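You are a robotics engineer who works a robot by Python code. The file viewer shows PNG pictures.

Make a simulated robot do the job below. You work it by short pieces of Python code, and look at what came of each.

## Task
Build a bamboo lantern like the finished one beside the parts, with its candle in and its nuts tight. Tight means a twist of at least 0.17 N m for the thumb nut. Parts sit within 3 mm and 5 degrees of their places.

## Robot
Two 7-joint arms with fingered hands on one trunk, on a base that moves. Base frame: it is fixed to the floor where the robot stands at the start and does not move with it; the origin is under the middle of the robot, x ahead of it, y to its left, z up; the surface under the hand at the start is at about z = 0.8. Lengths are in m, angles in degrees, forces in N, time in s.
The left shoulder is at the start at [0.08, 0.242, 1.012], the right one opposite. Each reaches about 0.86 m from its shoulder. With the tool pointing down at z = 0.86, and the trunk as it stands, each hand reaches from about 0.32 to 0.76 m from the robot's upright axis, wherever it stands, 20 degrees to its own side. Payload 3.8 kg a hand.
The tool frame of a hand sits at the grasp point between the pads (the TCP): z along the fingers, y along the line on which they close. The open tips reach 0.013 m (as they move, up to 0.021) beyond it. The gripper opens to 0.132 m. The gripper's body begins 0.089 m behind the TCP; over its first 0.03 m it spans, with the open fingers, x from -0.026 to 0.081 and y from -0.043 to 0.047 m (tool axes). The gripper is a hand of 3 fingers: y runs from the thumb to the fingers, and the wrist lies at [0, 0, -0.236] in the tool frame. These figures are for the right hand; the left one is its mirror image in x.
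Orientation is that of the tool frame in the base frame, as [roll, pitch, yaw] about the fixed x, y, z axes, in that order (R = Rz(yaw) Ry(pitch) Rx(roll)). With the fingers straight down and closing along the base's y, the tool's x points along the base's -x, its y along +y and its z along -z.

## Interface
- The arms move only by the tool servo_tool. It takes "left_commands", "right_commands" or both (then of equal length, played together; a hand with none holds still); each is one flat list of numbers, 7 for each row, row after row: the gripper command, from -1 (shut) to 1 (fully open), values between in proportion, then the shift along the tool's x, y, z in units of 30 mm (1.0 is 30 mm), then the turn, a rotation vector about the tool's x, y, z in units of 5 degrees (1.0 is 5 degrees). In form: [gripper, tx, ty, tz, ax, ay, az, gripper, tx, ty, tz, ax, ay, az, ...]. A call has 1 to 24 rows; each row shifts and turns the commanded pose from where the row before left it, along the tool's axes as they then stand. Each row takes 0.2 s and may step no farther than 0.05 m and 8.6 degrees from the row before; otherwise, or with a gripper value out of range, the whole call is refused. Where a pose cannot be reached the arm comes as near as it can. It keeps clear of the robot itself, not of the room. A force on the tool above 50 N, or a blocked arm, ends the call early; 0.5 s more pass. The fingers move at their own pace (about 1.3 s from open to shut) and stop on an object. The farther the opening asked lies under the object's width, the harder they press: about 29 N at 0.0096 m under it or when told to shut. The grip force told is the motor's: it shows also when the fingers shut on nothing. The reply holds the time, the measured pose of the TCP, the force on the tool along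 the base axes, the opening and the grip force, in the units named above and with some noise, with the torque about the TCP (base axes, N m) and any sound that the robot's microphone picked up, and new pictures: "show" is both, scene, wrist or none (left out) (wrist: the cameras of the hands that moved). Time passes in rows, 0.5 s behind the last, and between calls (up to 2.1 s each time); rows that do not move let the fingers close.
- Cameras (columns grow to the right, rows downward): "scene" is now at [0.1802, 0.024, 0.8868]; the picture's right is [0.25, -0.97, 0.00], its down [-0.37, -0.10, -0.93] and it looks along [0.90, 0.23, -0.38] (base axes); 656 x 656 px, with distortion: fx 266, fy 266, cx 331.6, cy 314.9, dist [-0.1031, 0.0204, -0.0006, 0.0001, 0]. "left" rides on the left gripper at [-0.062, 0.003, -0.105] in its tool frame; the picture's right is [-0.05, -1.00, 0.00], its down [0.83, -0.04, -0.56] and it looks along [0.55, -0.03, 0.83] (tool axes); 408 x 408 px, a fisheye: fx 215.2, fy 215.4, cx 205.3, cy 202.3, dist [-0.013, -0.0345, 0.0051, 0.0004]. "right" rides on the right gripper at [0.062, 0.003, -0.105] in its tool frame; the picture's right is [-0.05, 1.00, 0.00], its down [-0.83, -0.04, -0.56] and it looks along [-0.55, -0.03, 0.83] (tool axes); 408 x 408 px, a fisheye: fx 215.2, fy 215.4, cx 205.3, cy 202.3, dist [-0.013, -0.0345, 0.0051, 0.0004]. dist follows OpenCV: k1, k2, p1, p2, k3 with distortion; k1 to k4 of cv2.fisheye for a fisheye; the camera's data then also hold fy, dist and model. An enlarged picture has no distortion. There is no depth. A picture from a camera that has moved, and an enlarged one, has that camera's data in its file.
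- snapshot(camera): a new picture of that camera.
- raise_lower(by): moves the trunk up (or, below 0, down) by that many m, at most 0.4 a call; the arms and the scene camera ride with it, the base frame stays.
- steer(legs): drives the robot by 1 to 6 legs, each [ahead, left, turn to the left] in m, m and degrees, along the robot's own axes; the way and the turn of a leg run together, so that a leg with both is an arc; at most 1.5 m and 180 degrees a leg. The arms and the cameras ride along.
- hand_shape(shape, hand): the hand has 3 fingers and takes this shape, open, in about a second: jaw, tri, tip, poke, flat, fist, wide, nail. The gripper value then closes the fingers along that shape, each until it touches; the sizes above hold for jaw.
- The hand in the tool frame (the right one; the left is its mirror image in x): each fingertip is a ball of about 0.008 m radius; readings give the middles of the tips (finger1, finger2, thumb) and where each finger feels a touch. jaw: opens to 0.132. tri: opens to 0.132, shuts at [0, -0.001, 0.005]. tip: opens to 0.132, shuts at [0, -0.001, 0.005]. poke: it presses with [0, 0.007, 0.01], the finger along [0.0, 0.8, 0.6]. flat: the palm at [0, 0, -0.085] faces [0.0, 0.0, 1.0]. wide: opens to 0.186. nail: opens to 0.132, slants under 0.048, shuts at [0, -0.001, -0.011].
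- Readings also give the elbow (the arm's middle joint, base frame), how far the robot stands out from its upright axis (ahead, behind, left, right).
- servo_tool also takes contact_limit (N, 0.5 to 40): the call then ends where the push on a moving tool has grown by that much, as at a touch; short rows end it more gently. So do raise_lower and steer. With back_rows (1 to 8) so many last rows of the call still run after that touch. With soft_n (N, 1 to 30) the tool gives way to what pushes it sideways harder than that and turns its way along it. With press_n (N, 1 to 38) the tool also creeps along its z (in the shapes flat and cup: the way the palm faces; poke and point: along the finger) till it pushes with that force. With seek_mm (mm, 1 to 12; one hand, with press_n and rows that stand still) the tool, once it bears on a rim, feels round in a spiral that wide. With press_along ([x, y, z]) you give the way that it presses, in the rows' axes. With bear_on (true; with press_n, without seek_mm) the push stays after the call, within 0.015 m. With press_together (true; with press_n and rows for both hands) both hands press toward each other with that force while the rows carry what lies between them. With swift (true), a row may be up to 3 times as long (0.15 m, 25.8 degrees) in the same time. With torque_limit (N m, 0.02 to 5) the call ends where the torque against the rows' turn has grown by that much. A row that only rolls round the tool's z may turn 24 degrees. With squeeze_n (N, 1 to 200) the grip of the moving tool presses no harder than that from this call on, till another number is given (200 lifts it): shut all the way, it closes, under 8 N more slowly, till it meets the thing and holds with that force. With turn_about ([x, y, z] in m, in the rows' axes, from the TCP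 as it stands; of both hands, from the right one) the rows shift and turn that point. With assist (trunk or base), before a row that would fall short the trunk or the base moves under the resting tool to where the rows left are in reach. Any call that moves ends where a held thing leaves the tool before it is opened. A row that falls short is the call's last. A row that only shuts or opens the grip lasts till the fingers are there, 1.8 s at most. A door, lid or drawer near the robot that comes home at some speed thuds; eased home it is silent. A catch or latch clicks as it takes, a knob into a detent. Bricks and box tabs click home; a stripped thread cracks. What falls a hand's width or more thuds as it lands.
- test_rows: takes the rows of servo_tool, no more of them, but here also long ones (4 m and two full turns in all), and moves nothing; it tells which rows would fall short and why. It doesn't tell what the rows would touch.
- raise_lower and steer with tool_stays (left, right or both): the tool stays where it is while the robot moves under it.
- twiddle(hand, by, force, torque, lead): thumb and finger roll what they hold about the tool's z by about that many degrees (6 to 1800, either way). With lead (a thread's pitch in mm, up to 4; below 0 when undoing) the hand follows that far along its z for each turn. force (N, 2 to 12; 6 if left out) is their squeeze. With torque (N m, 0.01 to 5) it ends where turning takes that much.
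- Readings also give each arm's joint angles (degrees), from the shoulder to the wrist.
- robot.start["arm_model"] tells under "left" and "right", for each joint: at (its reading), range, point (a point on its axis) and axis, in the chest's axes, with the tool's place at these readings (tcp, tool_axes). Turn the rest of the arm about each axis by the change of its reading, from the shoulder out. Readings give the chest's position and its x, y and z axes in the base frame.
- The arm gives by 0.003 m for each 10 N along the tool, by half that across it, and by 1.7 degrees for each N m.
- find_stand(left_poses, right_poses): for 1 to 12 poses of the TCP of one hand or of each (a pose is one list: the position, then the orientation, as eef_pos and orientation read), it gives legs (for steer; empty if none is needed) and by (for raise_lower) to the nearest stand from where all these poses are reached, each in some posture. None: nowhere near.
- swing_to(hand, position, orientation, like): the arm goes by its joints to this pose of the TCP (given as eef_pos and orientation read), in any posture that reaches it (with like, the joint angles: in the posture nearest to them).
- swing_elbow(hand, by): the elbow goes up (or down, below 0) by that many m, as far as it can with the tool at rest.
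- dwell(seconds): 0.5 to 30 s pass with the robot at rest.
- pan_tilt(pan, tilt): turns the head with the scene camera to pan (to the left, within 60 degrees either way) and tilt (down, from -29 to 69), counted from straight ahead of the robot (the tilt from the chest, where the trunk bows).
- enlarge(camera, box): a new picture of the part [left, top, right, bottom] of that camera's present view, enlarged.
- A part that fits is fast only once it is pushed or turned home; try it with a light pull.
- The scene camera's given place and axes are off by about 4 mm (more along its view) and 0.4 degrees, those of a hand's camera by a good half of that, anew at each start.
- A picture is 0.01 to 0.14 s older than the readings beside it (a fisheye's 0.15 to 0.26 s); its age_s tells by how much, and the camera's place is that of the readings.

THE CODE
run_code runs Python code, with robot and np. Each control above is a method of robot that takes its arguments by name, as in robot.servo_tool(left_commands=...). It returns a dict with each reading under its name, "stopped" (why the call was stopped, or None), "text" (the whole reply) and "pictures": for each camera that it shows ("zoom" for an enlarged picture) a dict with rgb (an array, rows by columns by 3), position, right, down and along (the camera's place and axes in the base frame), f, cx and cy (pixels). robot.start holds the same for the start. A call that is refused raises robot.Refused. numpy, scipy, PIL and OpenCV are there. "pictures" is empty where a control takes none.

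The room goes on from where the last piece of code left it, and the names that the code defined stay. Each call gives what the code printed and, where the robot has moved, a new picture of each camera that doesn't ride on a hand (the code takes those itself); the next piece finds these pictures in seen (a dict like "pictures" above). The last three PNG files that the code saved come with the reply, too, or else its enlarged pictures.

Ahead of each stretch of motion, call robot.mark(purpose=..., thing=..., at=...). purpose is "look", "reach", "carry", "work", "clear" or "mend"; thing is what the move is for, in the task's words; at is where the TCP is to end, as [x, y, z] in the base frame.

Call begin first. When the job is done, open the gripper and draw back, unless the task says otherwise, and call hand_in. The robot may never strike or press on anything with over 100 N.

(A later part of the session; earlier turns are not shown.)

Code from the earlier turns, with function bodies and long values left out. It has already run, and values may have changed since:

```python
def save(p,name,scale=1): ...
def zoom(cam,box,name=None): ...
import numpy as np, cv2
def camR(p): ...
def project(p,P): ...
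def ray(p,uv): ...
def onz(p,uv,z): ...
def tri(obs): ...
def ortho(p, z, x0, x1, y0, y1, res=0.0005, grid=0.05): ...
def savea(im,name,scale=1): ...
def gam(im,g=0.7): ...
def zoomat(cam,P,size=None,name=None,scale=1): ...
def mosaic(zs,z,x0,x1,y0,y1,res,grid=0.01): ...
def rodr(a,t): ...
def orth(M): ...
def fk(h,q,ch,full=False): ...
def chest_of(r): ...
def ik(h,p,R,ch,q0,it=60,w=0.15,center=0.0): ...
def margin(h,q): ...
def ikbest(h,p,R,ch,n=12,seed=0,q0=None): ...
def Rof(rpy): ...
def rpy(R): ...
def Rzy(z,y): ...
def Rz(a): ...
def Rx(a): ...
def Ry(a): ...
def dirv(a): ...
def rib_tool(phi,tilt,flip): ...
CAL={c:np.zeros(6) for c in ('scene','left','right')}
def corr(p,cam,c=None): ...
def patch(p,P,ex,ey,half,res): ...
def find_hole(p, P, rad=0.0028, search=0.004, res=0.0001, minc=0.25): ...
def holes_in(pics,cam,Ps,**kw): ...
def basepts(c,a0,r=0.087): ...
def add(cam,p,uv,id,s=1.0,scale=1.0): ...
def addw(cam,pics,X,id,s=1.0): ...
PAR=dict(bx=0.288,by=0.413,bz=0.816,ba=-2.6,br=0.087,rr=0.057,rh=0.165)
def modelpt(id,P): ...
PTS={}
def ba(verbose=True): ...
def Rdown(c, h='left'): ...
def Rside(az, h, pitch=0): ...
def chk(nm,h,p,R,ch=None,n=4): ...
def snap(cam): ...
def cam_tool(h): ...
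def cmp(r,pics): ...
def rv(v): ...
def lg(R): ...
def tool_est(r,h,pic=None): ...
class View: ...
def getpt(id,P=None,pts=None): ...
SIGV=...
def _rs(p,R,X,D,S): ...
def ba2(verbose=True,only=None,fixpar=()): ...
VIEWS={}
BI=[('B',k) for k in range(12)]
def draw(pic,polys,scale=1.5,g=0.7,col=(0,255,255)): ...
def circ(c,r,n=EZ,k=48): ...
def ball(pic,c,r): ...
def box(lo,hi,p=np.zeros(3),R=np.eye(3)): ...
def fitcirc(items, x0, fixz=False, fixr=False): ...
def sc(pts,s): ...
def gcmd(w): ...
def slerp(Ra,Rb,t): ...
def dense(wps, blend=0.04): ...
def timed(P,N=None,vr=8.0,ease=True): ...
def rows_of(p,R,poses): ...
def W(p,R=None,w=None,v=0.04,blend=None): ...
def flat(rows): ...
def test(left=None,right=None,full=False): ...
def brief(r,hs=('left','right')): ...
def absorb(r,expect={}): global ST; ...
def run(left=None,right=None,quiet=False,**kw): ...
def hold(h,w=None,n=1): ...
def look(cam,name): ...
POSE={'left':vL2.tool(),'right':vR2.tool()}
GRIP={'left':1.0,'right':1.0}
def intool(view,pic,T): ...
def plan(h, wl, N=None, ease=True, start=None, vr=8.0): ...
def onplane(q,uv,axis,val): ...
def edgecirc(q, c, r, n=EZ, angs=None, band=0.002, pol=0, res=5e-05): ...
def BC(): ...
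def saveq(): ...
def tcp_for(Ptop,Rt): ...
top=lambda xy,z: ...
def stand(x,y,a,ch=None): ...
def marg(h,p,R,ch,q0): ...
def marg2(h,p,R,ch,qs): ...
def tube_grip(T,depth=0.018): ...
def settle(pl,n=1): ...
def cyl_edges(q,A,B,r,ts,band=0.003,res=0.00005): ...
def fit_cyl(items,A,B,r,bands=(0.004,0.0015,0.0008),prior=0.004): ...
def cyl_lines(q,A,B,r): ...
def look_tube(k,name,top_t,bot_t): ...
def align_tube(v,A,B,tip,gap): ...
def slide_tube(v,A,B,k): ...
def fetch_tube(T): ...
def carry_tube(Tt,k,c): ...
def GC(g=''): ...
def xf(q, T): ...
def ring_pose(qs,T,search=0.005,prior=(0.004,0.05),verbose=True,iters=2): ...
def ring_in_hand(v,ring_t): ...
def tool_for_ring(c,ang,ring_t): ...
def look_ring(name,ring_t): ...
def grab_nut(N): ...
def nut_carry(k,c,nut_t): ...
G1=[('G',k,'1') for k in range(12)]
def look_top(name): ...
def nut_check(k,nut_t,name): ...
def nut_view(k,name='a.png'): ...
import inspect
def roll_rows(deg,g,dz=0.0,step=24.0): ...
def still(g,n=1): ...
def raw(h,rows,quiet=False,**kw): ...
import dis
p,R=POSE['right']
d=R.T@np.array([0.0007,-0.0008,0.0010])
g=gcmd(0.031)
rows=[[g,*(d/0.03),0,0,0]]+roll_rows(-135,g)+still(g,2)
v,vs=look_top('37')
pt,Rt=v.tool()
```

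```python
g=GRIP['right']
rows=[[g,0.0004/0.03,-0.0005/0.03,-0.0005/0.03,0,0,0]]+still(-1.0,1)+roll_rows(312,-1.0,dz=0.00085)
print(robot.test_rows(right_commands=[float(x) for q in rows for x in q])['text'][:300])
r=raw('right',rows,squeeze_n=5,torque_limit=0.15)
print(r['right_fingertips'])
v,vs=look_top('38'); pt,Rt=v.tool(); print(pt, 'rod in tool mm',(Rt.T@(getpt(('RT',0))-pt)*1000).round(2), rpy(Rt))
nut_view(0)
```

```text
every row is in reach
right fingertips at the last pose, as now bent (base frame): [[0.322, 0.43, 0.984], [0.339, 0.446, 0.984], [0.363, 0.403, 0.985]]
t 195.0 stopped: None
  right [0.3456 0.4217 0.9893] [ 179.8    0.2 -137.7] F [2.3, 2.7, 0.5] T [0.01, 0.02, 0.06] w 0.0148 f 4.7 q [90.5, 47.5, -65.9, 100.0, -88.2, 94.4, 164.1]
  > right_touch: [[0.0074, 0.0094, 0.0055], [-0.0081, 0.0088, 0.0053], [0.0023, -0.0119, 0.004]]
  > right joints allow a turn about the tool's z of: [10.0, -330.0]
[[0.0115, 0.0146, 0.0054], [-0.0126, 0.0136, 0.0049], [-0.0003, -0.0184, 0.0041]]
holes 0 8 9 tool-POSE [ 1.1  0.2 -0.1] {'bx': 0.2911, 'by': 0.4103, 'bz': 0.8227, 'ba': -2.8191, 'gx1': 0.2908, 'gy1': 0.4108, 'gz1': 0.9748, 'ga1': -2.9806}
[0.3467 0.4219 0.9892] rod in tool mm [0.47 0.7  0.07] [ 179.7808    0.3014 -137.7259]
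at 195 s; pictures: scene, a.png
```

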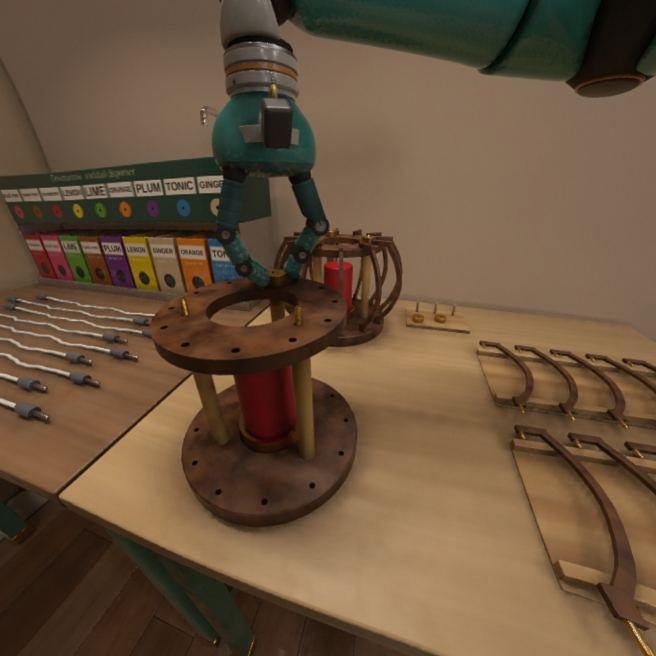

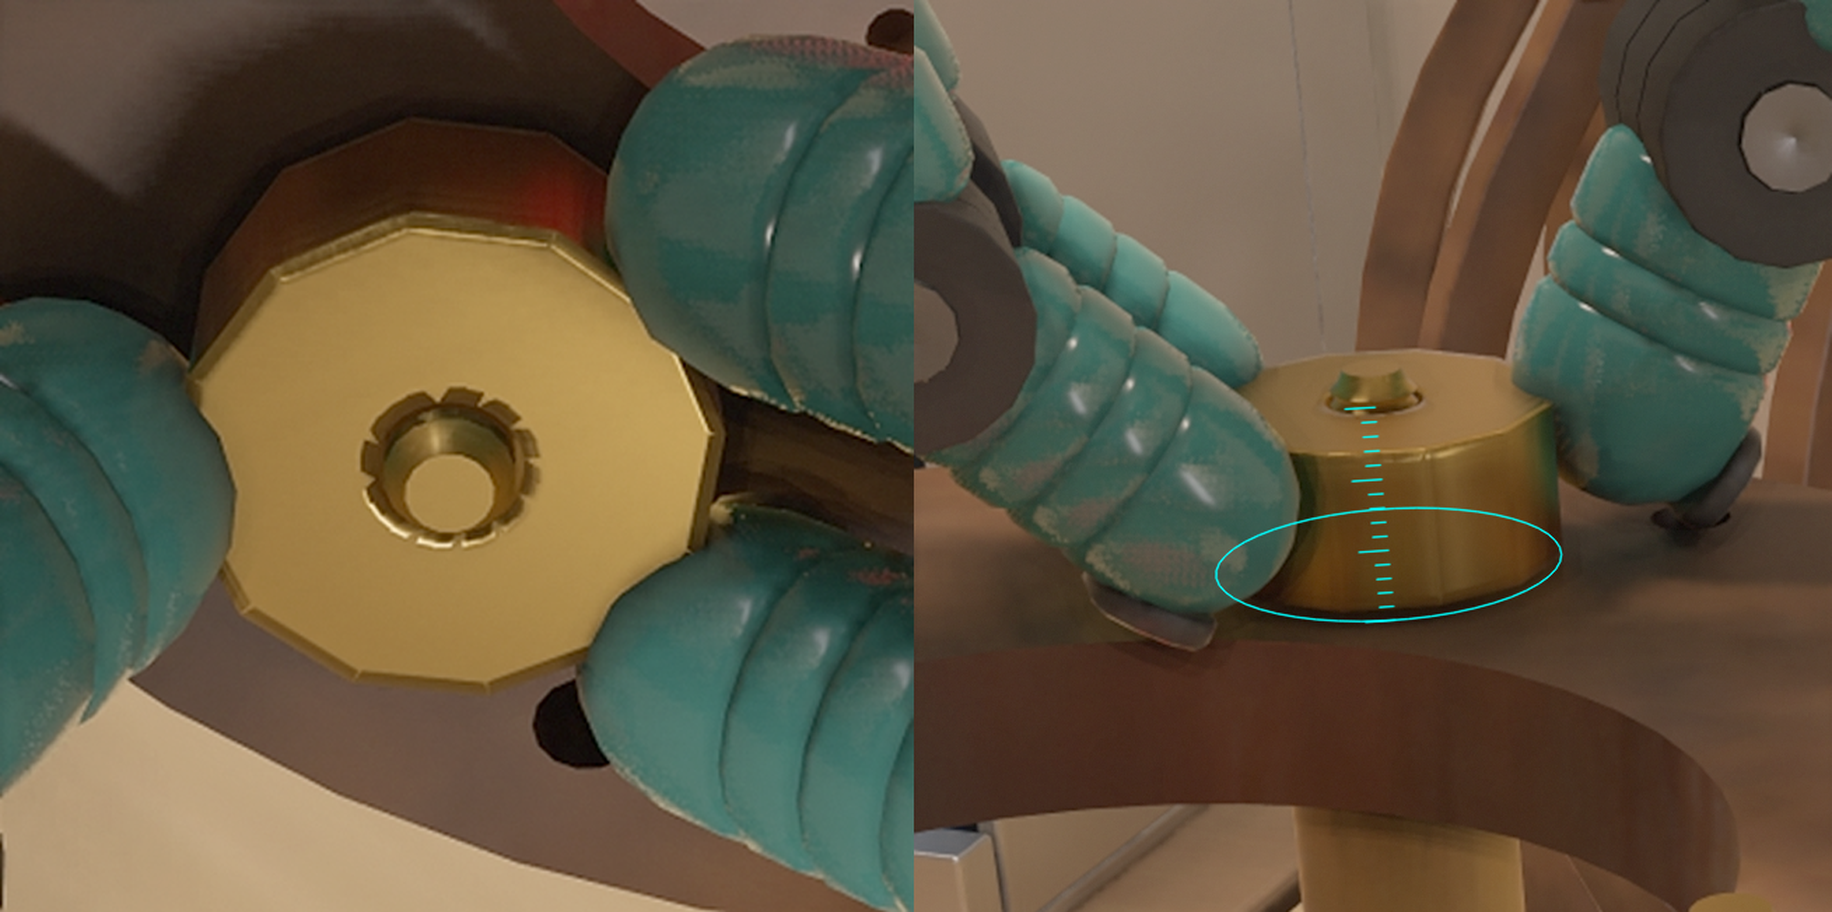

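```python
g=gcmd(0.030)
rows=still(g,1)+roll_rows(-312,g,dz=0.0)
r=raw('right',rows)
rows=still(-1.0,1)+roll_rows(168,-1.0,dz=0.0003)+roll_rows(144,-1.0,dz=0.0002,step=12)
r=raw('right',rows,squeeze_n=6,torque_limit=0.1)
print(r['text'])
nut_view(0)
```

```text
t 199.1 stopped: None
  right [0.3457 0.4217 0.9895] [179.8  -0.  174.6] F [-0.1, -0.1, 0.4] T [0.01, -0.04, 0.01] w 0.0282 f 0.1 q [88.9, 46.7, -63.5, 100.0, -89.3, 96.4, -148.2]
  > right joints allow a turn about the tool's z of: [320.0, -20.0]
t 204.1 stopped: None
  right [0.3459 0.4214 0.9892] [ 179.9    0.1 -137.7] F [1.1, -1.8, 0.3] T [-0.01, -0.01, 0.05] w 0.0149 f 6.2 q [91.0, 47.6, -66.6, 100.0, -87.8, 94.2, 164.1]
  > right_touch: [[0.0079, 0.0107, 0.0053], [-0.0072, 0.0099, 0.005], [0.0006, -0.0108, 0.0047]]
  > right joints allow a turn about the tool's z of: [10.0, -330.0]
clock: 204.1
left_eef_pos: [-0.1236, 0.6681, 1.0386]
left_orientation: [-171.7, 0.0, -175.1]
left_ft_force: [-0.2, 0.4, 0.2]
left_torque: [0.0, -0.01, -0.04]
left_gripper_width: 0.0681
left_finger_force: 0.2
left_shape: jaw
left_fingertips: [[-0.0122, 0.0421, 0.0045], [0.0121, 0.0422, 0.005], [-0.0006, -0.0425, 0.0044]]
left_joint angles: [83.6, 114.6, -72.3, 120.8, -63.6, 86.0, -105.0]
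left_elbow: [-0.3969, 0.5762, 1.2966]
right_eef_pos: [0.3463, 0.4202, 0.99]
right_orientation: [179.9, 0.1, -137.8]
right_ft_force: [1.1, -1.8, 0.3]
right_torque: [-0.01, -0.01, 0.05]
right_gripper_width: 0.0149
right_finger_force: 6.2
right_shape: tip
right_fingertips: [[0.0117, 0.0155, 0.0062], [-0.0122, 0.0152, 0.0053], [-0.0004, -0.0184, 0.0044]]
right_touch: [[0.0079, 0.0107, 0.0053], [-0.0072, 0.0099, 0.005], [0.0006, -0.0108, 0.0047]]
right_joint angles: [91.0, 47.6, -66.6, 100.0, -87.8, 94.2, 164.1]
right_elbow: [0.4502, 0.144, 1.2064]
right joints allow a turn about the tool's z of: [10.0, -330.0]
trunk travel left (down, up): [-0.475, 0.007]
robot x, y, heading: [-0.0392, 0.1689, 44.8]
stands out: [0.497, 0.28, 0.618, 0.428]
chest position: [-0.0474, 0.1614, 1.1778]
chest axes: [[0.7001, 0.6966, -0.1568], [-0.7053, 0.7089, 0.0002], [0.1113, 0.1105, 0.9876]]
head pan, tilt: [-24.0, 25.9]
at 204 s; pictures: scene, a.png
```

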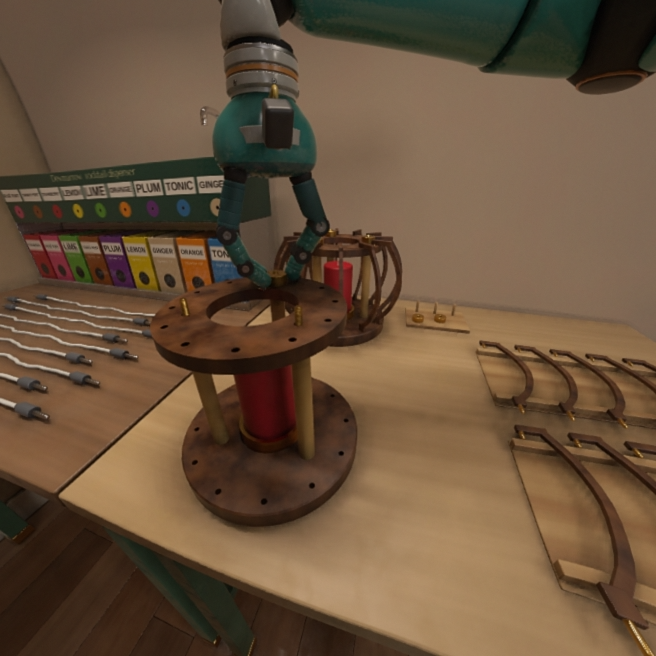

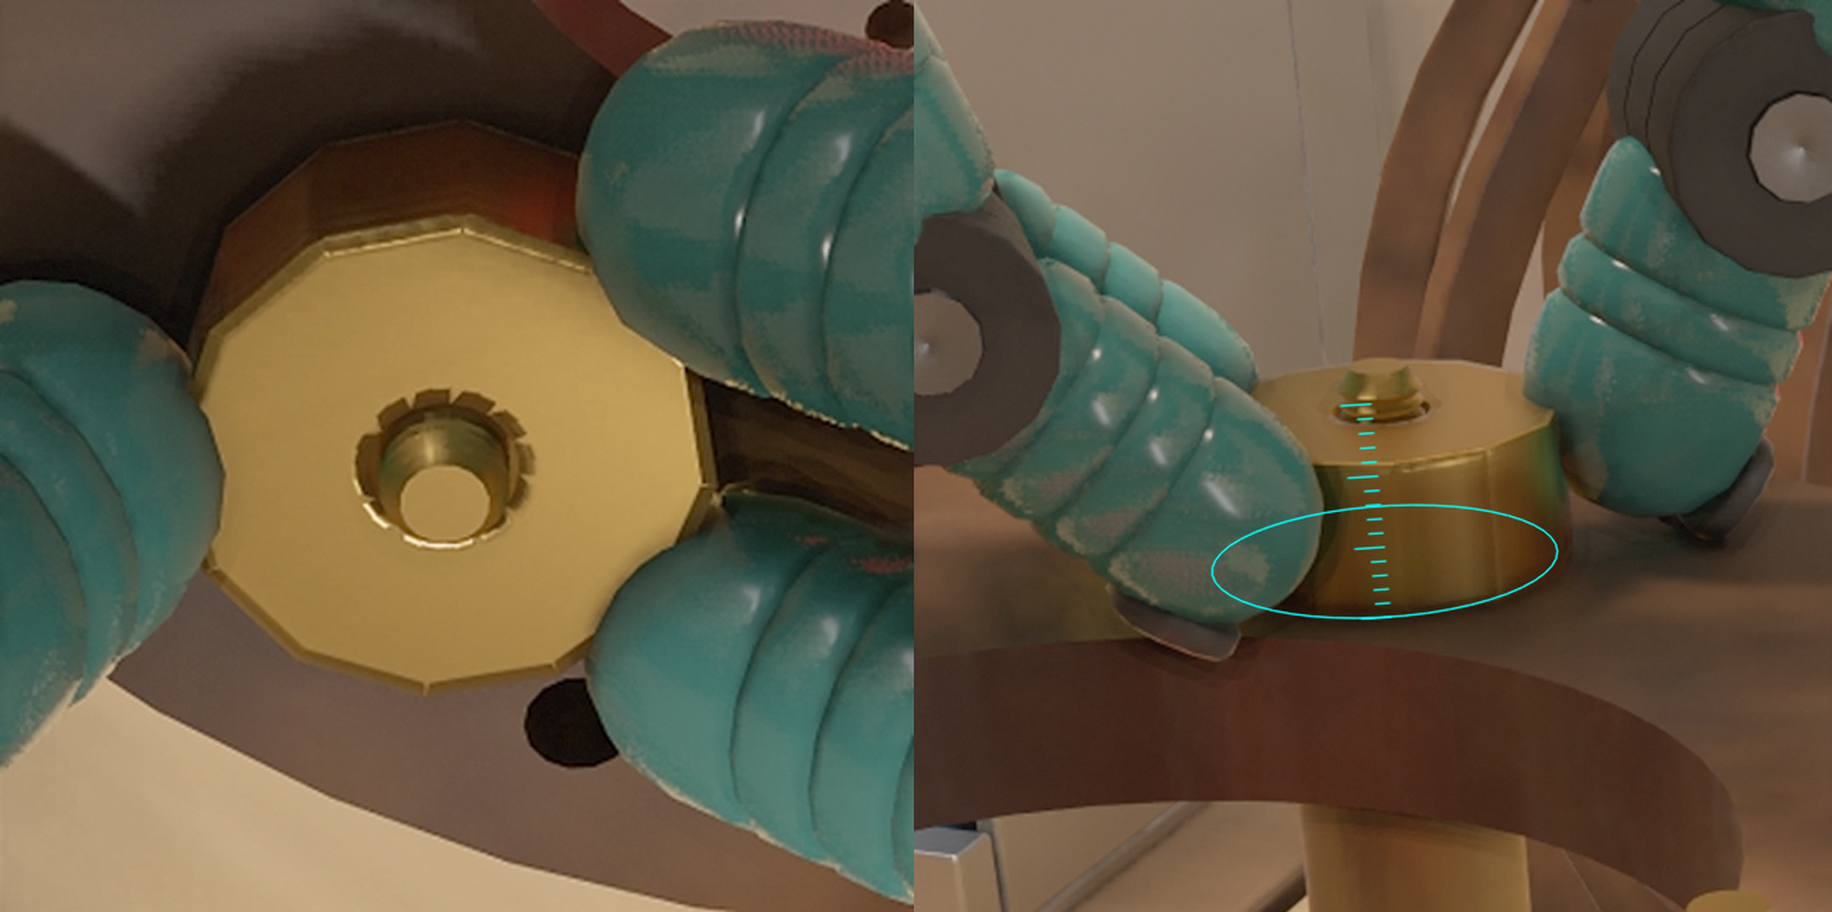

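```python
def ft(h,n=8):
    F=[];T=[]
    for i in range(n):
        r=robot.snapshot(camera=h); F.append(r[h+'_ft_force']); T.append(r[h+'_torque'])
    return np.mean(F,0).round(2),np.mean(T,0).round(3),np.std(T,0).round(3)
print(ft('right'))
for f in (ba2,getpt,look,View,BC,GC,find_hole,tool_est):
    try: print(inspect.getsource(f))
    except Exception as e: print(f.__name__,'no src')
print({k:(round(v,4) if np.isscalar(v) else v) for k,v in PAR.items()}); print(CAL); print(len(VIEWS), list(PTS)[:40])
```

```text
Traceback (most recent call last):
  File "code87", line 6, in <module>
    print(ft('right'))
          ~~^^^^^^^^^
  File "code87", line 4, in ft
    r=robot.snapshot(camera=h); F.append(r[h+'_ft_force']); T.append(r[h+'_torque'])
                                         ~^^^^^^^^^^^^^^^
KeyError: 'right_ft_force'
at 204 s; pictures: none, as the robot has not moved
```

```python
r=robot.snapshot(camera='right'); print(list(r.keys()))
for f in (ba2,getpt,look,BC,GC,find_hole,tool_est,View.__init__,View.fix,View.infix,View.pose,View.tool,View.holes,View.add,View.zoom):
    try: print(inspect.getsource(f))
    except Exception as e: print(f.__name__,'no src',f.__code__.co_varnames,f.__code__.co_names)
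print({k:(round(v,4) if np.isscalar(v) else v) for k,v in PAR.items()}); print(CAL); print(len(VIEWS), list(PTS)[:40])
```

```text
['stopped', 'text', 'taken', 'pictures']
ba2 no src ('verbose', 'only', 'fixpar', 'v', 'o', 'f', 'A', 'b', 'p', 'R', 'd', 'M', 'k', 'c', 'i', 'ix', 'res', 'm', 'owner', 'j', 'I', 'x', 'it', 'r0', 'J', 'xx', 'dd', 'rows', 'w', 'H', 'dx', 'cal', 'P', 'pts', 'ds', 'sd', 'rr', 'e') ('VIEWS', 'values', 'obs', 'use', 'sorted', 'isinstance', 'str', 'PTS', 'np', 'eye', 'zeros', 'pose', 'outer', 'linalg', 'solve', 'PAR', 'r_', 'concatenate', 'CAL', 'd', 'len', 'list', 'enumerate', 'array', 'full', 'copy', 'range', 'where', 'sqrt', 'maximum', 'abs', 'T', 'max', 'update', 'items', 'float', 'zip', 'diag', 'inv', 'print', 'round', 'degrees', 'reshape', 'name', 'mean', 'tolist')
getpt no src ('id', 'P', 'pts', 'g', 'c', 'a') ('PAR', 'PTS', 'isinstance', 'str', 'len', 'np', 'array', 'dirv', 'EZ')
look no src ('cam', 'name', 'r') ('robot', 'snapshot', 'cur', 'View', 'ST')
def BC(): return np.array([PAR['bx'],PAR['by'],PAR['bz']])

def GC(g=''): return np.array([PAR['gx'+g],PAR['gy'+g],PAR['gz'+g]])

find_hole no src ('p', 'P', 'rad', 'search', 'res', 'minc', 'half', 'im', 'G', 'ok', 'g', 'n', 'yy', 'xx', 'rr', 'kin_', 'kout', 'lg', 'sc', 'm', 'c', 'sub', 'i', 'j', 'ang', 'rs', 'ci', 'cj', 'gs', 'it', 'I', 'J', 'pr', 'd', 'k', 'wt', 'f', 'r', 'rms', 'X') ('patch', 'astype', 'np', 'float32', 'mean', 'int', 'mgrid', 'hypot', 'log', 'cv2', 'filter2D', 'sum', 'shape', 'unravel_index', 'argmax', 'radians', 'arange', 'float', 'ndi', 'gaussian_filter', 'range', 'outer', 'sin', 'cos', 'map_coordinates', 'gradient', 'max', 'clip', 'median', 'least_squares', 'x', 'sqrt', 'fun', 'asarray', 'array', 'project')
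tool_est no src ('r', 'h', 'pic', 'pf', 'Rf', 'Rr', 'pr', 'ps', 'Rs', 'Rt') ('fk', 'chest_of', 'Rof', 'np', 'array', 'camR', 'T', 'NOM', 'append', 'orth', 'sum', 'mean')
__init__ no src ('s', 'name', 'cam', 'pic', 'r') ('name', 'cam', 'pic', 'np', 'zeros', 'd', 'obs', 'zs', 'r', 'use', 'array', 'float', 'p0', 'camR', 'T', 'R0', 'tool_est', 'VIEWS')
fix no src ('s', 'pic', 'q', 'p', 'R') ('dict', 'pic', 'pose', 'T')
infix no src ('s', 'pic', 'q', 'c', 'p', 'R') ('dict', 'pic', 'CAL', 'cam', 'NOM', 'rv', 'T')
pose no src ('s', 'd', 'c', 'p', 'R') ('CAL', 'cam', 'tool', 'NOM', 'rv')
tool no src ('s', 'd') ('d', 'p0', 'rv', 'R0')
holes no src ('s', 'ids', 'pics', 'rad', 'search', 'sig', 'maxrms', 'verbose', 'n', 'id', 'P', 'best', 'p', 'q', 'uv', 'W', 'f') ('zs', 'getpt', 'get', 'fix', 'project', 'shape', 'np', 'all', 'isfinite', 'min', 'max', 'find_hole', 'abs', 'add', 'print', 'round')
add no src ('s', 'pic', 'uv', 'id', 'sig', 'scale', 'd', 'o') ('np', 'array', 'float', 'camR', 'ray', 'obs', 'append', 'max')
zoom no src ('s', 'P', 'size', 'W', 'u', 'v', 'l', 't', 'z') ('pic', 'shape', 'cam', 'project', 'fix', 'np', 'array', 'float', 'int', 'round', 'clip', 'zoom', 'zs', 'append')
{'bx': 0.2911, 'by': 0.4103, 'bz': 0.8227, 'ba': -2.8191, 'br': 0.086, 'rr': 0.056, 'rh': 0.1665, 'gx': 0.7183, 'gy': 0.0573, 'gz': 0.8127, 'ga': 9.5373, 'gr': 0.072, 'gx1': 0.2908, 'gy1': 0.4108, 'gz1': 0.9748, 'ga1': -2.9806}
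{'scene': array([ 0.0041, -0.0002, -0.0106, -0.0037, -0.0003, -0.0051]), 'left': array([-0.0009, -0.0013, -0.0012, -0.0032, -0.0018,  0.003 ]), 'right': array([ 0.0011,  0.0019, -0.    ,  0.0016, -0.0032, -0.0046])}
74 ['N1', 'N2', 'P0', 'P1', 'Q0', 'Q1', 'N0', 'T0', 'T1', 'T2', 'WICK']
at 204 s; pictures: none, as the robot has not moved
```

```python
v=VIEWS['R38']; print(v.obs[:2], VIEWS['S38'].obs[:2]); 
for n in list(VIEWS)[-14:]:
    v=VIEWS[n]; print(n,v.cam,v.use,len(v.obs),(v.d[:3]*1000).round(1),np.degrees(v.d[3:]).round(2),getattr(v,'loose',None))
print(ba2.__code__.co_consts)
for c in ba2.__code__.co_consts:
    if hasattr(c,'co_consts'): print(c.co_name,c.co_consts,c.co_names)
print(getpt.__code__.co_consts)
```

```text
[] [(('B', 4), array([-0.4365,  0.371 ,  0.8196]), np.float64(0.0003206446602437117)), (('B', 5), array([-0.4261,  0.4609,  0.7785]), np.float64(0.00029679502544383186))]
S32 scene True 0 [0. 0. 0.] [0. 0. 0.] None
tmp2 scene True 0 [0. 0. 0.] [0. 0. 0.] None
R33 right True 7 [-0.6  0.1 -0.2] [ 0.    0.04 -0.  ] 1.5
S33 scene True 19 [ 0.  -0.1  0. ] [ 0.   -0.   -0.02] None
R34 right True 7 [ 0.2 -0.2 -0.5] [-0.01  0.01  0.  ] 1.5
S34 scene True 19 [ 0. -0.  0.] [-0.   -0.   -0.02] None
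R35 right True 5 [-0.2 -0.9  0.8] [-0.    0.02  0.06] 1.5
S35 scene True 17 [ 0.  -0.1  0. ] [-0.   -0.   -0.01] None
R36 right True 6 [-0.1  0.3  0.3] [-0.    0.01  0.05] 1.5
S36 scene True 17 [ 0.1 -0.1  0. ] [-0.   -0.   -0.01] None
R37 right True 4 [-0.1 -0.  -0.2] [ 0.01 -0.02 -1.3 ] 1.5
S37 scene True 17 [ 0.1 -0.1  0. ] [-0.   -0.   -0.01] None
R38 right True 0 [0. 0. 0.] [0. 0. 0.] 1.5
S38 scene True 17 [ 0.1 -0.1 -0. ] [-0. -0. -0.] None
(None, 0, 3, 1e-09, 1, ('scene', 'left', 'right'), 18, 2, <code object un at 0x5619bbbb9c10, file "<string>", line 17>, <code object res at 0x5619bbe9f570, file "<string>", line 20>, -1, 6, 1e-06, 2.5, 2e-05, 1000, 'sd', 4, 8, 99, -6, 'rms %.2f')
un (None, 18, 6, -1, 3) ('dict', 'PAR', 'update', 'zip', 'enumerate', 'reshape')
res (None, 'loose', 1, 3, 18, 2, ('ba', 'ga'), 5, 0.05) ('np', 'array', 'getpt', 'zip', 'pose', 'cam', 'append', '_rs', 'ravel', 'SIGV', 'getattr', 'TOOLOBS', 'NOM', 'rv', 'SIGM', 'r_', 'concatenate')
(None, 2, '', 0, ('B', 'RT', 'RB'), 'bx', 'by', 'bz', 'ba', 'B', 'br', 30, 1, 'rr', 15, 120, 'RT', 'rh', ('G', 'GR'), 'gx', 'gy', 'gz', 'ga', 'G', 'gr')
at 204 s; pictures: none, as the robot has not moved
```

```python
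print(SIGV)
from scipy.optimize import least_squares
def lan_par(P0,m):
    # rigid move m=(dx,dy,dyaw deg) about the base centre
    P=dict(P0); c=np.array([P0['bx'],P0['by']]); a=np.radians(m[2]); M=np.array([[np.cos(a),-np.sin(a)],[np.sin(a),np.cos(a)]])
    g=c+M@(np.array([P0['gx1'],P0['gy1']])-c)+m[:2]
    P.update(bx=float(c[0]+m[0]),by=float(c[1]+m[1]),ba=float(P0['ba']+m[2]),gx1=float(g[0]),gy1=float(g[1]),ga1=float(P0['ga1']+m[2])); return P
def ba3(views,sl=(0.002,0.002,1.5),verbose=True,apply=True):
    P0=dict(PAR); views=[v for v in views]
    def res(x):
        P=lan_par(P0,x[:3]); out=[x[:3]/np.array(sl)]
        for i,v in enumerate(views):
            d=x[3+6*i:9+6*i]; p,R=v.pose(d); out.append(d/(np.array(SIGV[v.cam])*getattr(v,'loose',1)))
            for id,u,s in v.obs:
                X=R.T@(getpt(id,P)-p); X/=np.linalg.norm(X); e=(X-u)/s
                n=np.linalg.norm(e); out.append(e*(1 if n<2.5 else np.sqrt((5*n-6.25))/n))
        return np.concatenate(out)
    x0=np.zeros(3+6*len(views)); f=least_squares(res,x0,x_scale=np.r_[1e-3,1e-3,0.5,np.tile([1e-3]*3+[3e-3]*3,len(views))])
    for i,v in enumerate(views): v.d=f.x[3+6*i:9+6*i]
    if apply: PAR.update(lan_par(P0,f.x[:3]))
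    if verbose: print('lantern moved',(f.x[:2]*1000).round(2),'mm',f.x[2].round(2),'deg; rms %.2f'%np.sqrt(np.mean(f.fun**2)),[(v.name,len(v.obs),(v.d[:3]*1000).round(1).tolist(),np.degrees(v.d[3:]).round(2).tolist()) for v in views])
    return f.x[:3]
def look_top(name,hand='right',apply=True):
    v=look(hand,'H'+name); v.loose=1.5; zs=[v.zoom(GC('1')+0.07*dirv(a),80) for a in range(0,360,60)]; n1=v.holes(G1,search=0.005)
    vs=look('scene','S'+name); zs=[vs.zoom(BC()+0.07*dirv(a)) for a in (120,180,240,300)]+[vs.zoom(GC('1')+0.06*dirv(a)) for a in (0,90,180,240,300)]; n2=vs.holes(BI,search=0.005); n3=vs.holes(G1,sig=0.8,search=0.005)
    ba3([v,vs],apply=apply); print('tool-POSE',((v.tool()[0]-POSE[hand][0])*1000).round(1),{k:round(PAR[k],4) for k in ('bx','by','ba')})
    return v,vs
for v in VIEWS.values(): v.use=False
PAR0=dict(PAR)
v,vs=look_top('39'); pt,Rt=v.tool(); print(pt, 'rod in tool mm',(Rt.T@(getpt(('RT',0))-pt)*1000).round(2), rpy(Rt))
nut_view(0)
```

```text
{'scene': array([0.001, 0.001, 0.001, 0.001, 0.001, 0.001]), 'left': array([0.0007, 0.0007, 0.0007, 0.001 , 0.001 , 0.001 ]), 'right': array([0.0007, 0.0007, 0.0007, 0.001 , 0.001 , 0.001 ])}
lantern moved [ 0.04 -0.32] mm -0.32 deg; rms 0.16 [('H39', 0, [-0.0, 0.0, 0.0], [0.0, 0.0, 0.0]), ('S39', 16, [-0.0, 0.1, -0.1], [-0.02, -0.02, 0.0])]
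tool-POSE [ 0.9 -0.9 -0.5] {'bx': 0.2912, 'by': 0.41, 'ba': -3.138}
[0.3469 0.4205 0.9887] rod in tool mm [-0.01  1.37 -0.48] [ 179.9825    0.1041 -137.7715]
at 204 s; pictures: a.png
```

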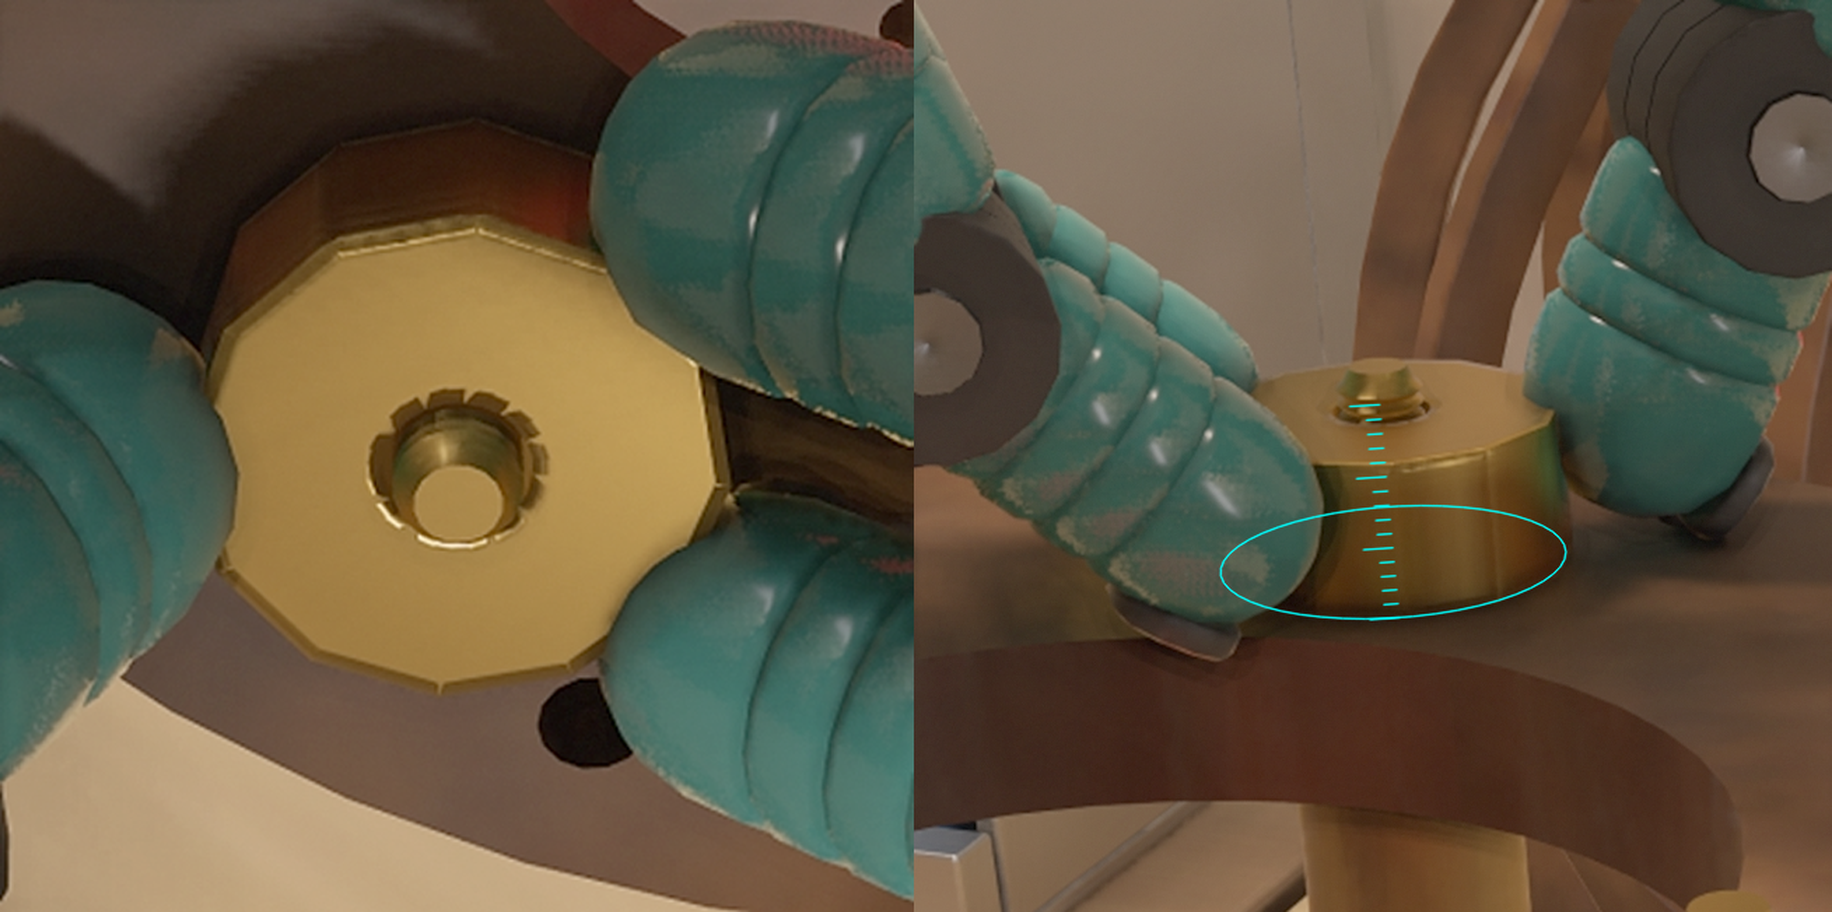

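```python
g=gcmd(0.030)
r=raw('right',still(g,1)+roll_rows(-144,g))
rows=still(-1.0,1)+roll_rows(40,-1.0,step=4)+still(-1.0,2)
r=raw('right',rows,squeeze_n=16,torque_limit=0.21)
print(r['text'][-900:])
v,vs=look_top('40'); nut_view(0)
```

```text
t 206.8 stopped: None
  right [0.3462 0.4214 0.989 ] [-179.8    0.1    6.5] F [0.8, 0.6, 0.2] T [-0.03, 0.01, 0.0] w 0.0306 f 0.1 q [89.6, 47.1, -64.6, 99.8, -88.7, 95.6, 19.6]
  > right joints allow a turn about the tool's z of: [150.0, -190.0]
t 210.1 stopped: None
  right [0.3462 0.4214 0.9887] [179.9   0.1 -33.5] F [-0.9, 0.0, 0.3] T [-0.06, -0.02, 0.04] w 0.0135 f 11.2 q [89.7, 47.0, -64.8, 99.7, -88.6, 95.6, 59.7]
  > left_mean force: [0.25, -0.2, 0.26]
  > right_mean force: [0.36, -0.34, -0.24]
  > right_touch: [[0.0073, 0.0075, 0.0099], [-0.0097, 0.0075, 0.0062], [0.0012, -0.0116, 0.0033]]
  > right joints allow a turn about the tool's z of: [110.0, -230.0]
_pos: [0.3462, 0.4211, 0.9881]
right_orientation: [179.9, 0.1, -33.6]
right_ft_force: [-0.9, 0.0, 0.3]
right_mean force: [0.36, -0.34, -0.24]
right_torque: [-0.06, -0.02, 0.04]
right_gripper_width: 0.0135
right_finger_force: 11.2
right_shape: tip
right_fingertips: [[0.0128, 0.0109, 0.0047], [-0.0123, 0.0123, 0.0046], [-0.0012, -0.0178, 0.0034]]
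right_touch: [[0.0073, 0.0075, 0.0099], [-0.0097, 0.0075, 0.0062], [0.0012, -0.0116, 0.0033]]
right_joint angles: [89.7, 47.0, -64.8, 99.7, -88.6, 95.6, 59.7]
right_elbow: [0.4506, 0.1437, 1.1959]
right joints allow a turn about the tool's z of: [110.0, -230.0]
trunk travel left (down, up): [-0.475, 0.007]
robot x, y, heading: [-0.0392, 0.1689, 44.8]
stands out: [0.514, 0.28, 0.618, 0.428]
chest position: [-0.0476, 0.1615, 1.1778]
chest axes: [[0.7001, 0.6966, -0.1565], [-0.7053, 0.7089, 0.0], [0.111, 0.1104, 0.9877]]
head pan, tilt: [-24.0, 25.9]
lantern moved [ 0.13 -0.03] mm -0.04 deg; rms 0.37 [('H40', 6, [0.1, -0.2, -0.2], [0.08, -0.01, 0.16]), ('S40', 16, [-0.1, 0.2, 0.0], [-0.02, -0.03, -0.07])]
tool-POSE [ 0.4 -0.2 -0.6] {'bx': 0.2913, 'by': 0.41, 'ba': -3.1735}
at 210 s; pictures: scene, a.png
```

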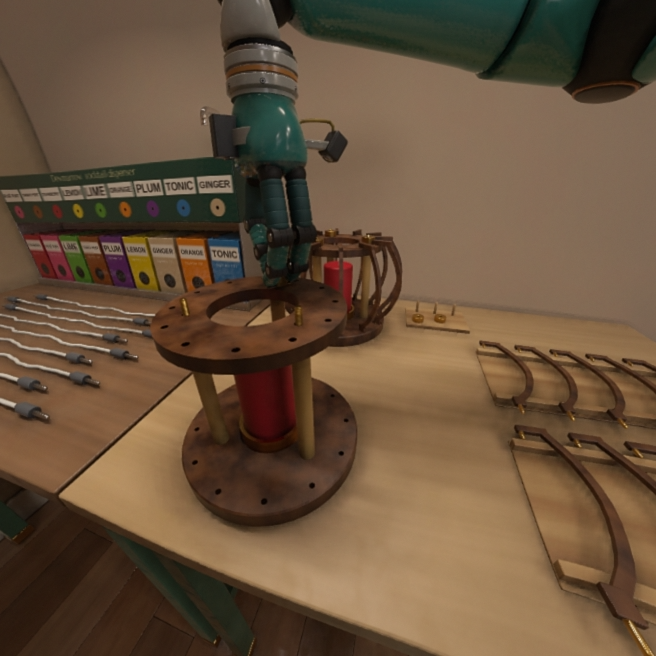

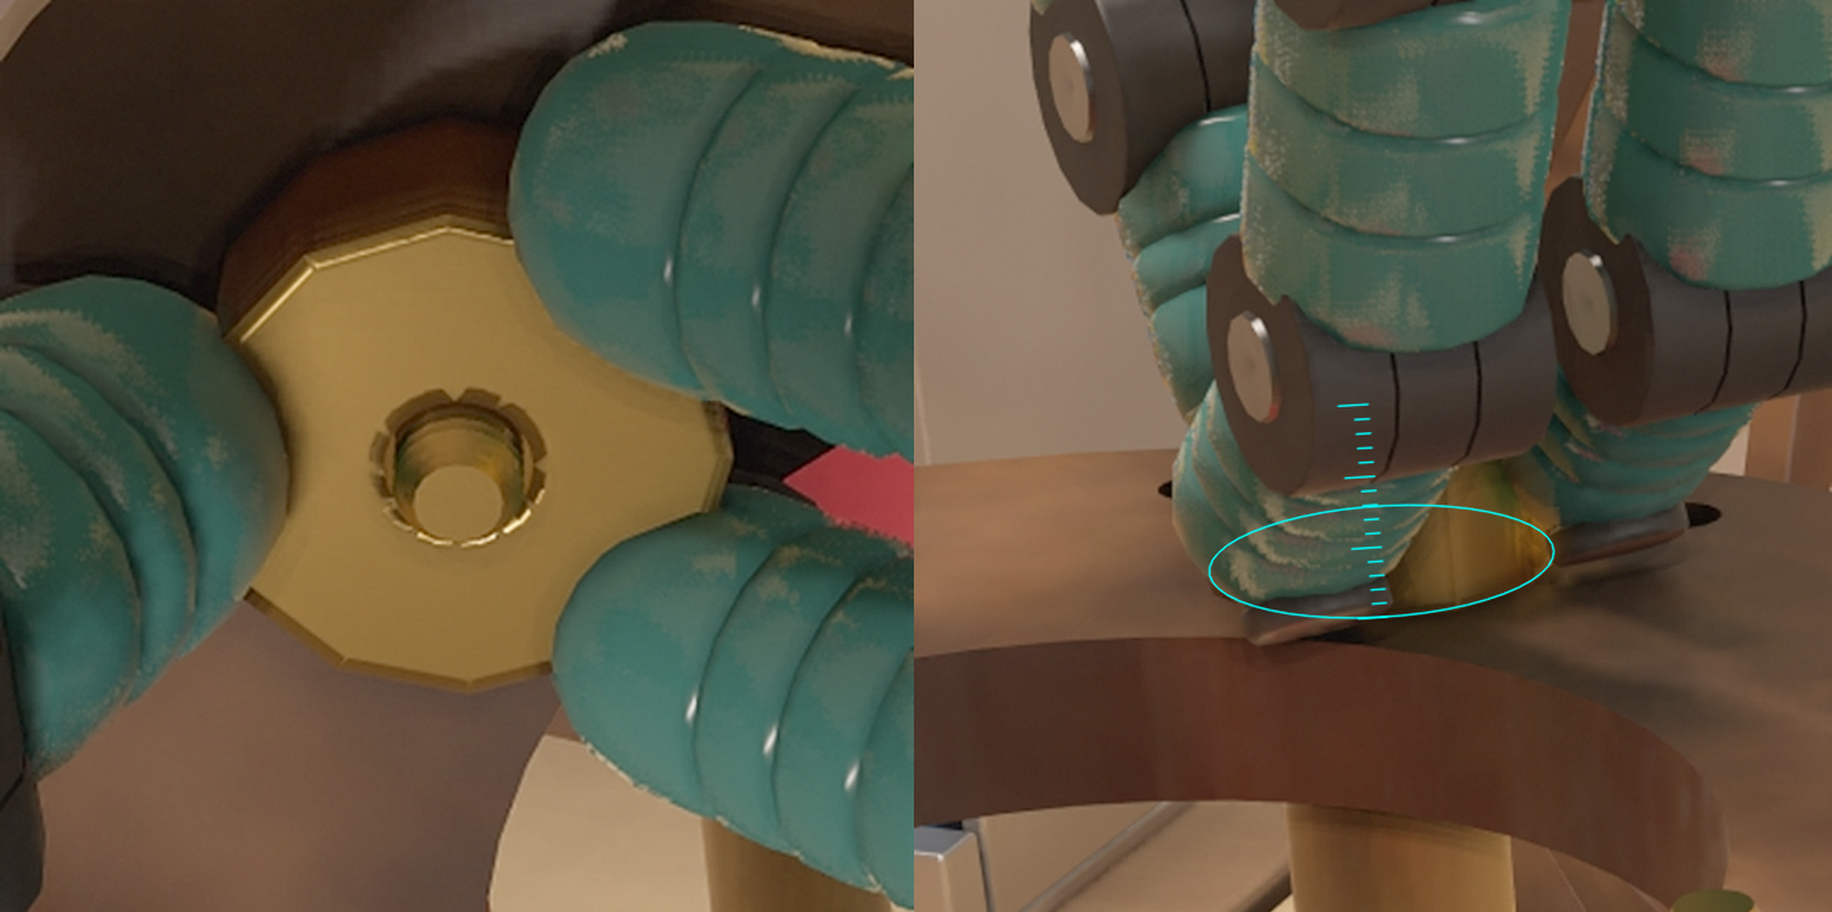

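```python
rows=roll_rows(102,-1.0,step=6)
r=raw('right',rows,torque_limit=0.19)
print(r['text'][-900:])
v,vs=look_top('41'); nut_view(0)
```

```text
t 215.9 stopped: stopped in row 17 (right hand): the torque grew by the amount asked; the commanded pose is now the measured one
  right [0.3461 0.4213 0.9887] [-180.    -0.1 -135.1] F [-0.4, -0.1, -0.1] T [-0.01, 0.04, 0.19] w 0.0129 f 15.9 q [91.1, 47.5, -66.6, 99.9, -87.6, 94.3, 161.5]
  > right_touch: [[0.0068, 0.0079, 0.0118], [-0.0094, 0.0091, 0.0068], [0.0007, -0.0117, 0.0047]]
  > right joints allow a turn about the tool's z of: [10.0, -330.0]
  > stopped in row 17 (right hand): the torque grew by the amount asked; the commanded pose is now the measured one
t_ft_force: [-0.4, -0.1, -0.1]
right_torque: [-0.01, 0.04, 0.19]
right_gripper_width: 0.0129
right_finger_force: 15.9
right_shape: tip
right_fingertips: [[0.0122, 0.0101, 0.0057], [-0.0123, 0.0123, 0.0046], [-0.0012, -0.0178, 0.0034]]
right_touch: [[0.0068, 0.0079, 0.0118], [-0.0094, 0.0091, 0.0068], [0.0007, -0.0117, 0.0047]]
right_joint angles: [91.1, 47.5, -66.6, 99.9, -87.6, 94.3, 161.5]
right_elbow: [0.4502, 0.1441, 1.2046]
right joints allow a turn about the tool's z of: [10.0, -330.0]
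trunk travel left (down, up): [-0.474, 0.007]
robot x, y, heading: [-0.0391, 0.169, 44.8]
stands out: [0.497, 0.28, 0.618, 0.427]
chest position: [-0.0474, 0.1616, 1.1777]
chest axes: [[0.7001, 0.6965, -0.1573], [-0.7053, 0.7089, 0.0], [0.1115, 0.1109, 0.9875]]
head pan, tilt: [-24.0, 25.9]
stopped in row 17 (right hand): the torque grew by the amount asked; the commanded pose is now the measured one
lantern moved [0.35 0.55] mm -0.05 deg; rms 0.26 [('H41', 3, [-0.4, 0.0, -0.1], [-0.01, 0.01, -0.02]), ('S41', 16, [0.2, -0.1, -0.1], [0.04, -0.04, 0.0])]
tool-POSE [-0.3  0.1 -0.4] {'bx': 0.2916, 'by': 0.4105, 'ba': -3.2188}
at 216 s; pictures: scene, a.png
```

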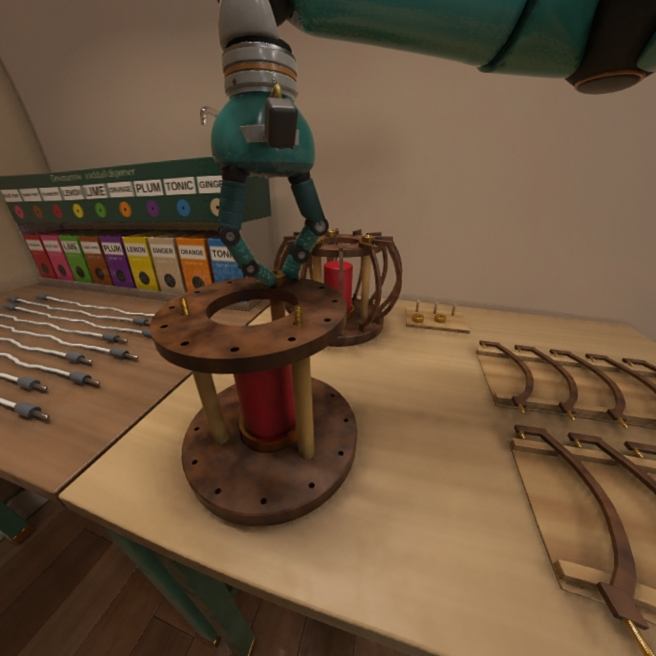

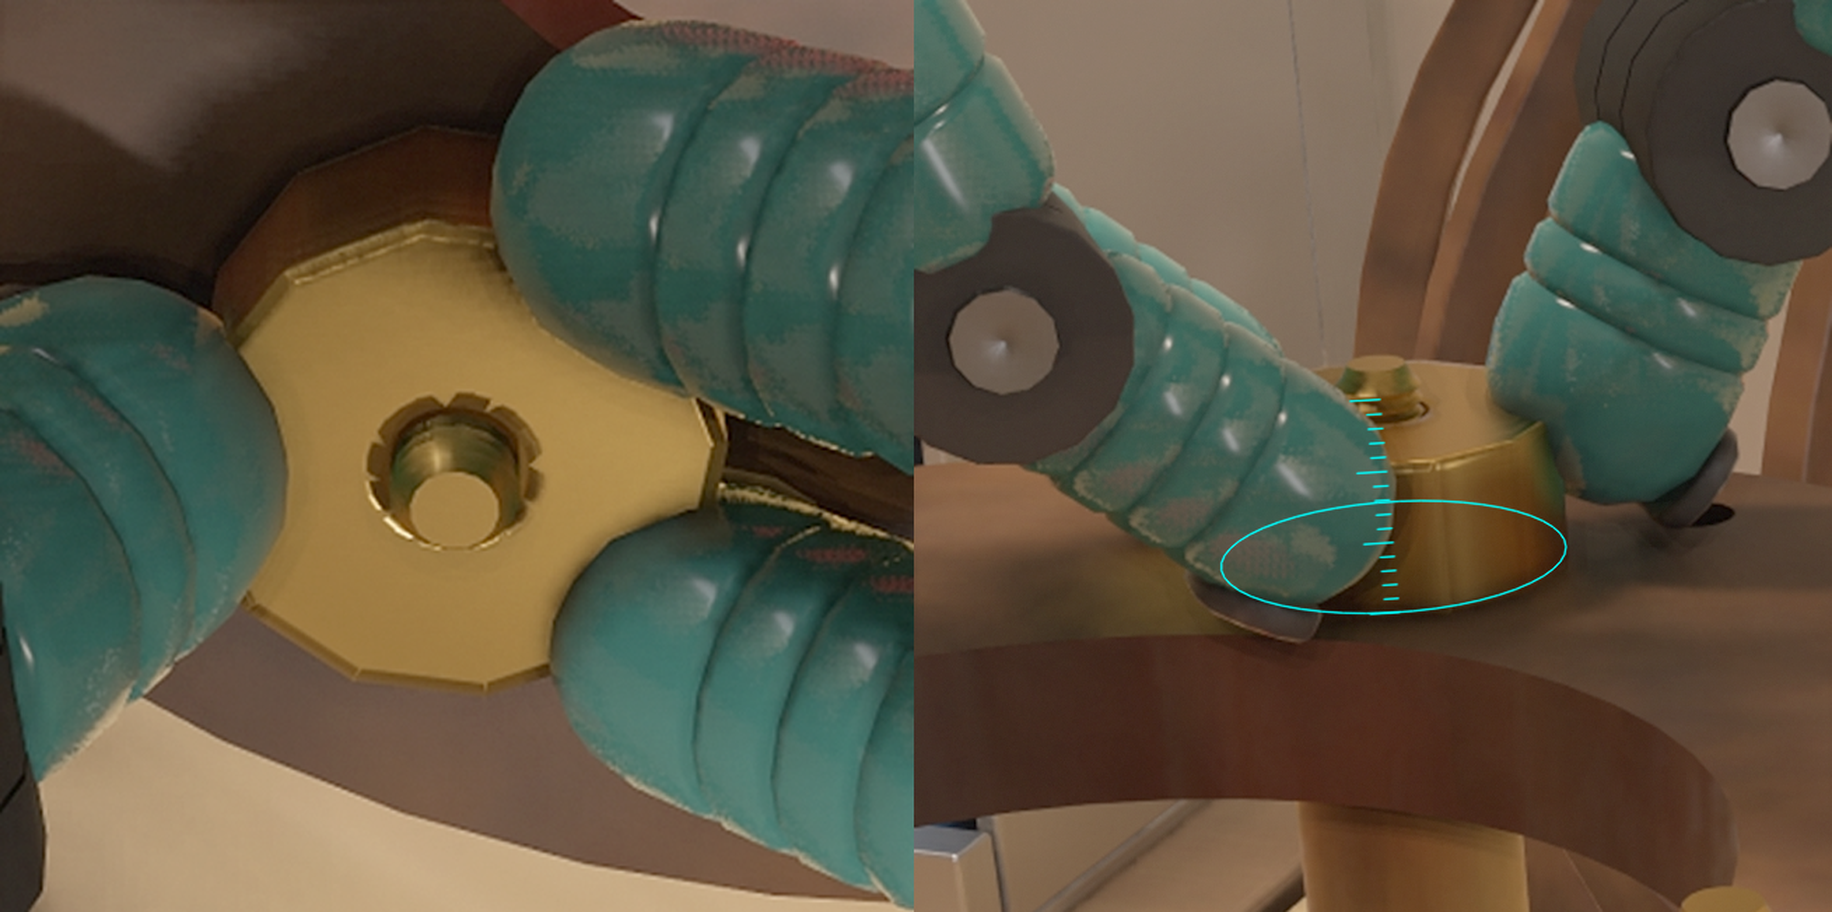

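```python
def torq(h,n=3):
    T=[]
    for i in range(n):
        r=robot.dwell(seconds=0.5); T.append(r[h+'_torque'][2])
    absorb(r); print('Tz',T,'left',r['left_torque'],[l for l in r['text'].split('\n') if 'mean' in l or 'sound' in l]); return T
T=torq('right')
```

```text
Tz [0.18, 0.18, 0.18] left [0.0, 0.02, 0.01] ['left_mean force: [0.08, -0.29, -0.59]', 'right_mean force: [0.43, -0.33, 0.2]']
at 217 s; pictures: scene
```

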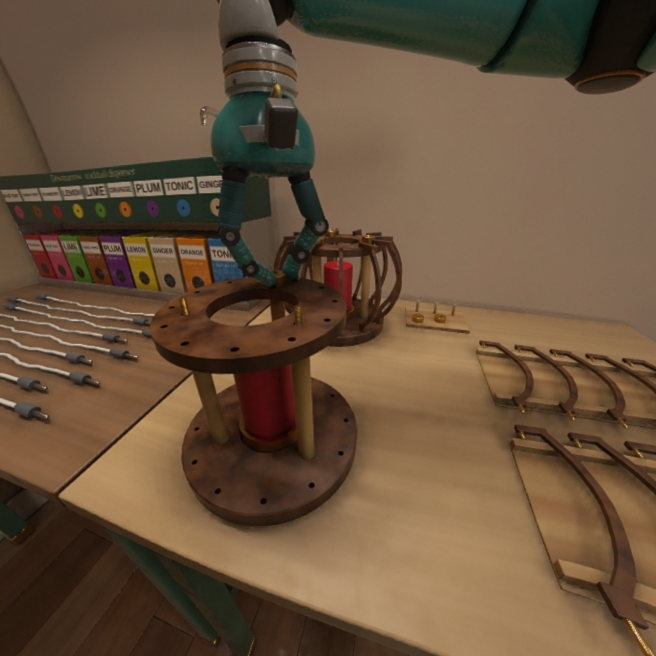

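```python
r=raw('right',roll_rows(7,-1.0,step=1.4),torque_limit=0.06)
T=torq('right',1)
v,vs=look_top('42'); nut_view(0)
```

```text
t 219.2 stopped: None
  right [0.3454 0.4211 0.9887] [-179.9   -0.  -142. ] F [0.4, -1.2, 2.0] T [-0.02, 0.12, 0.18] w 0.013 f 15.4 q [91.1, 47.4, -66.8, 100.1, -87.8, 94.2, 168.6]
  > right_touch: [[0.0062, 0.0076, 0.0126], [-0.0088, 0.0091, 0.0061], [0.0013, -0.0126, 0.0043]]
  > right joints allow a turn about the tool's z of: [0.0, -340.0]
Tz [0.19] left [-0.01, -0.02, -0.01] ['left_mean force: [0.15, 0.01, -0.08]', 'right_mean force: [-0.25, -1.25, 2.89]']
lantern moved [-0.45  0.06] mm -0.09 deg; rms 0.26 [('H42', 3, [0.4, 0.2, -0.4], [0.0, -0.01, 0.01]), ('S42', 17, [-0.3, -0.2, -0.2], [0.05, -0.05, -0.0])]
tool-POSE [-0.5 -0.2 -0.6] {'bx': 0.2912, 'by': 0.4106, 'ba': -3.31}
at 220 s; pictures: scene, a.png
```

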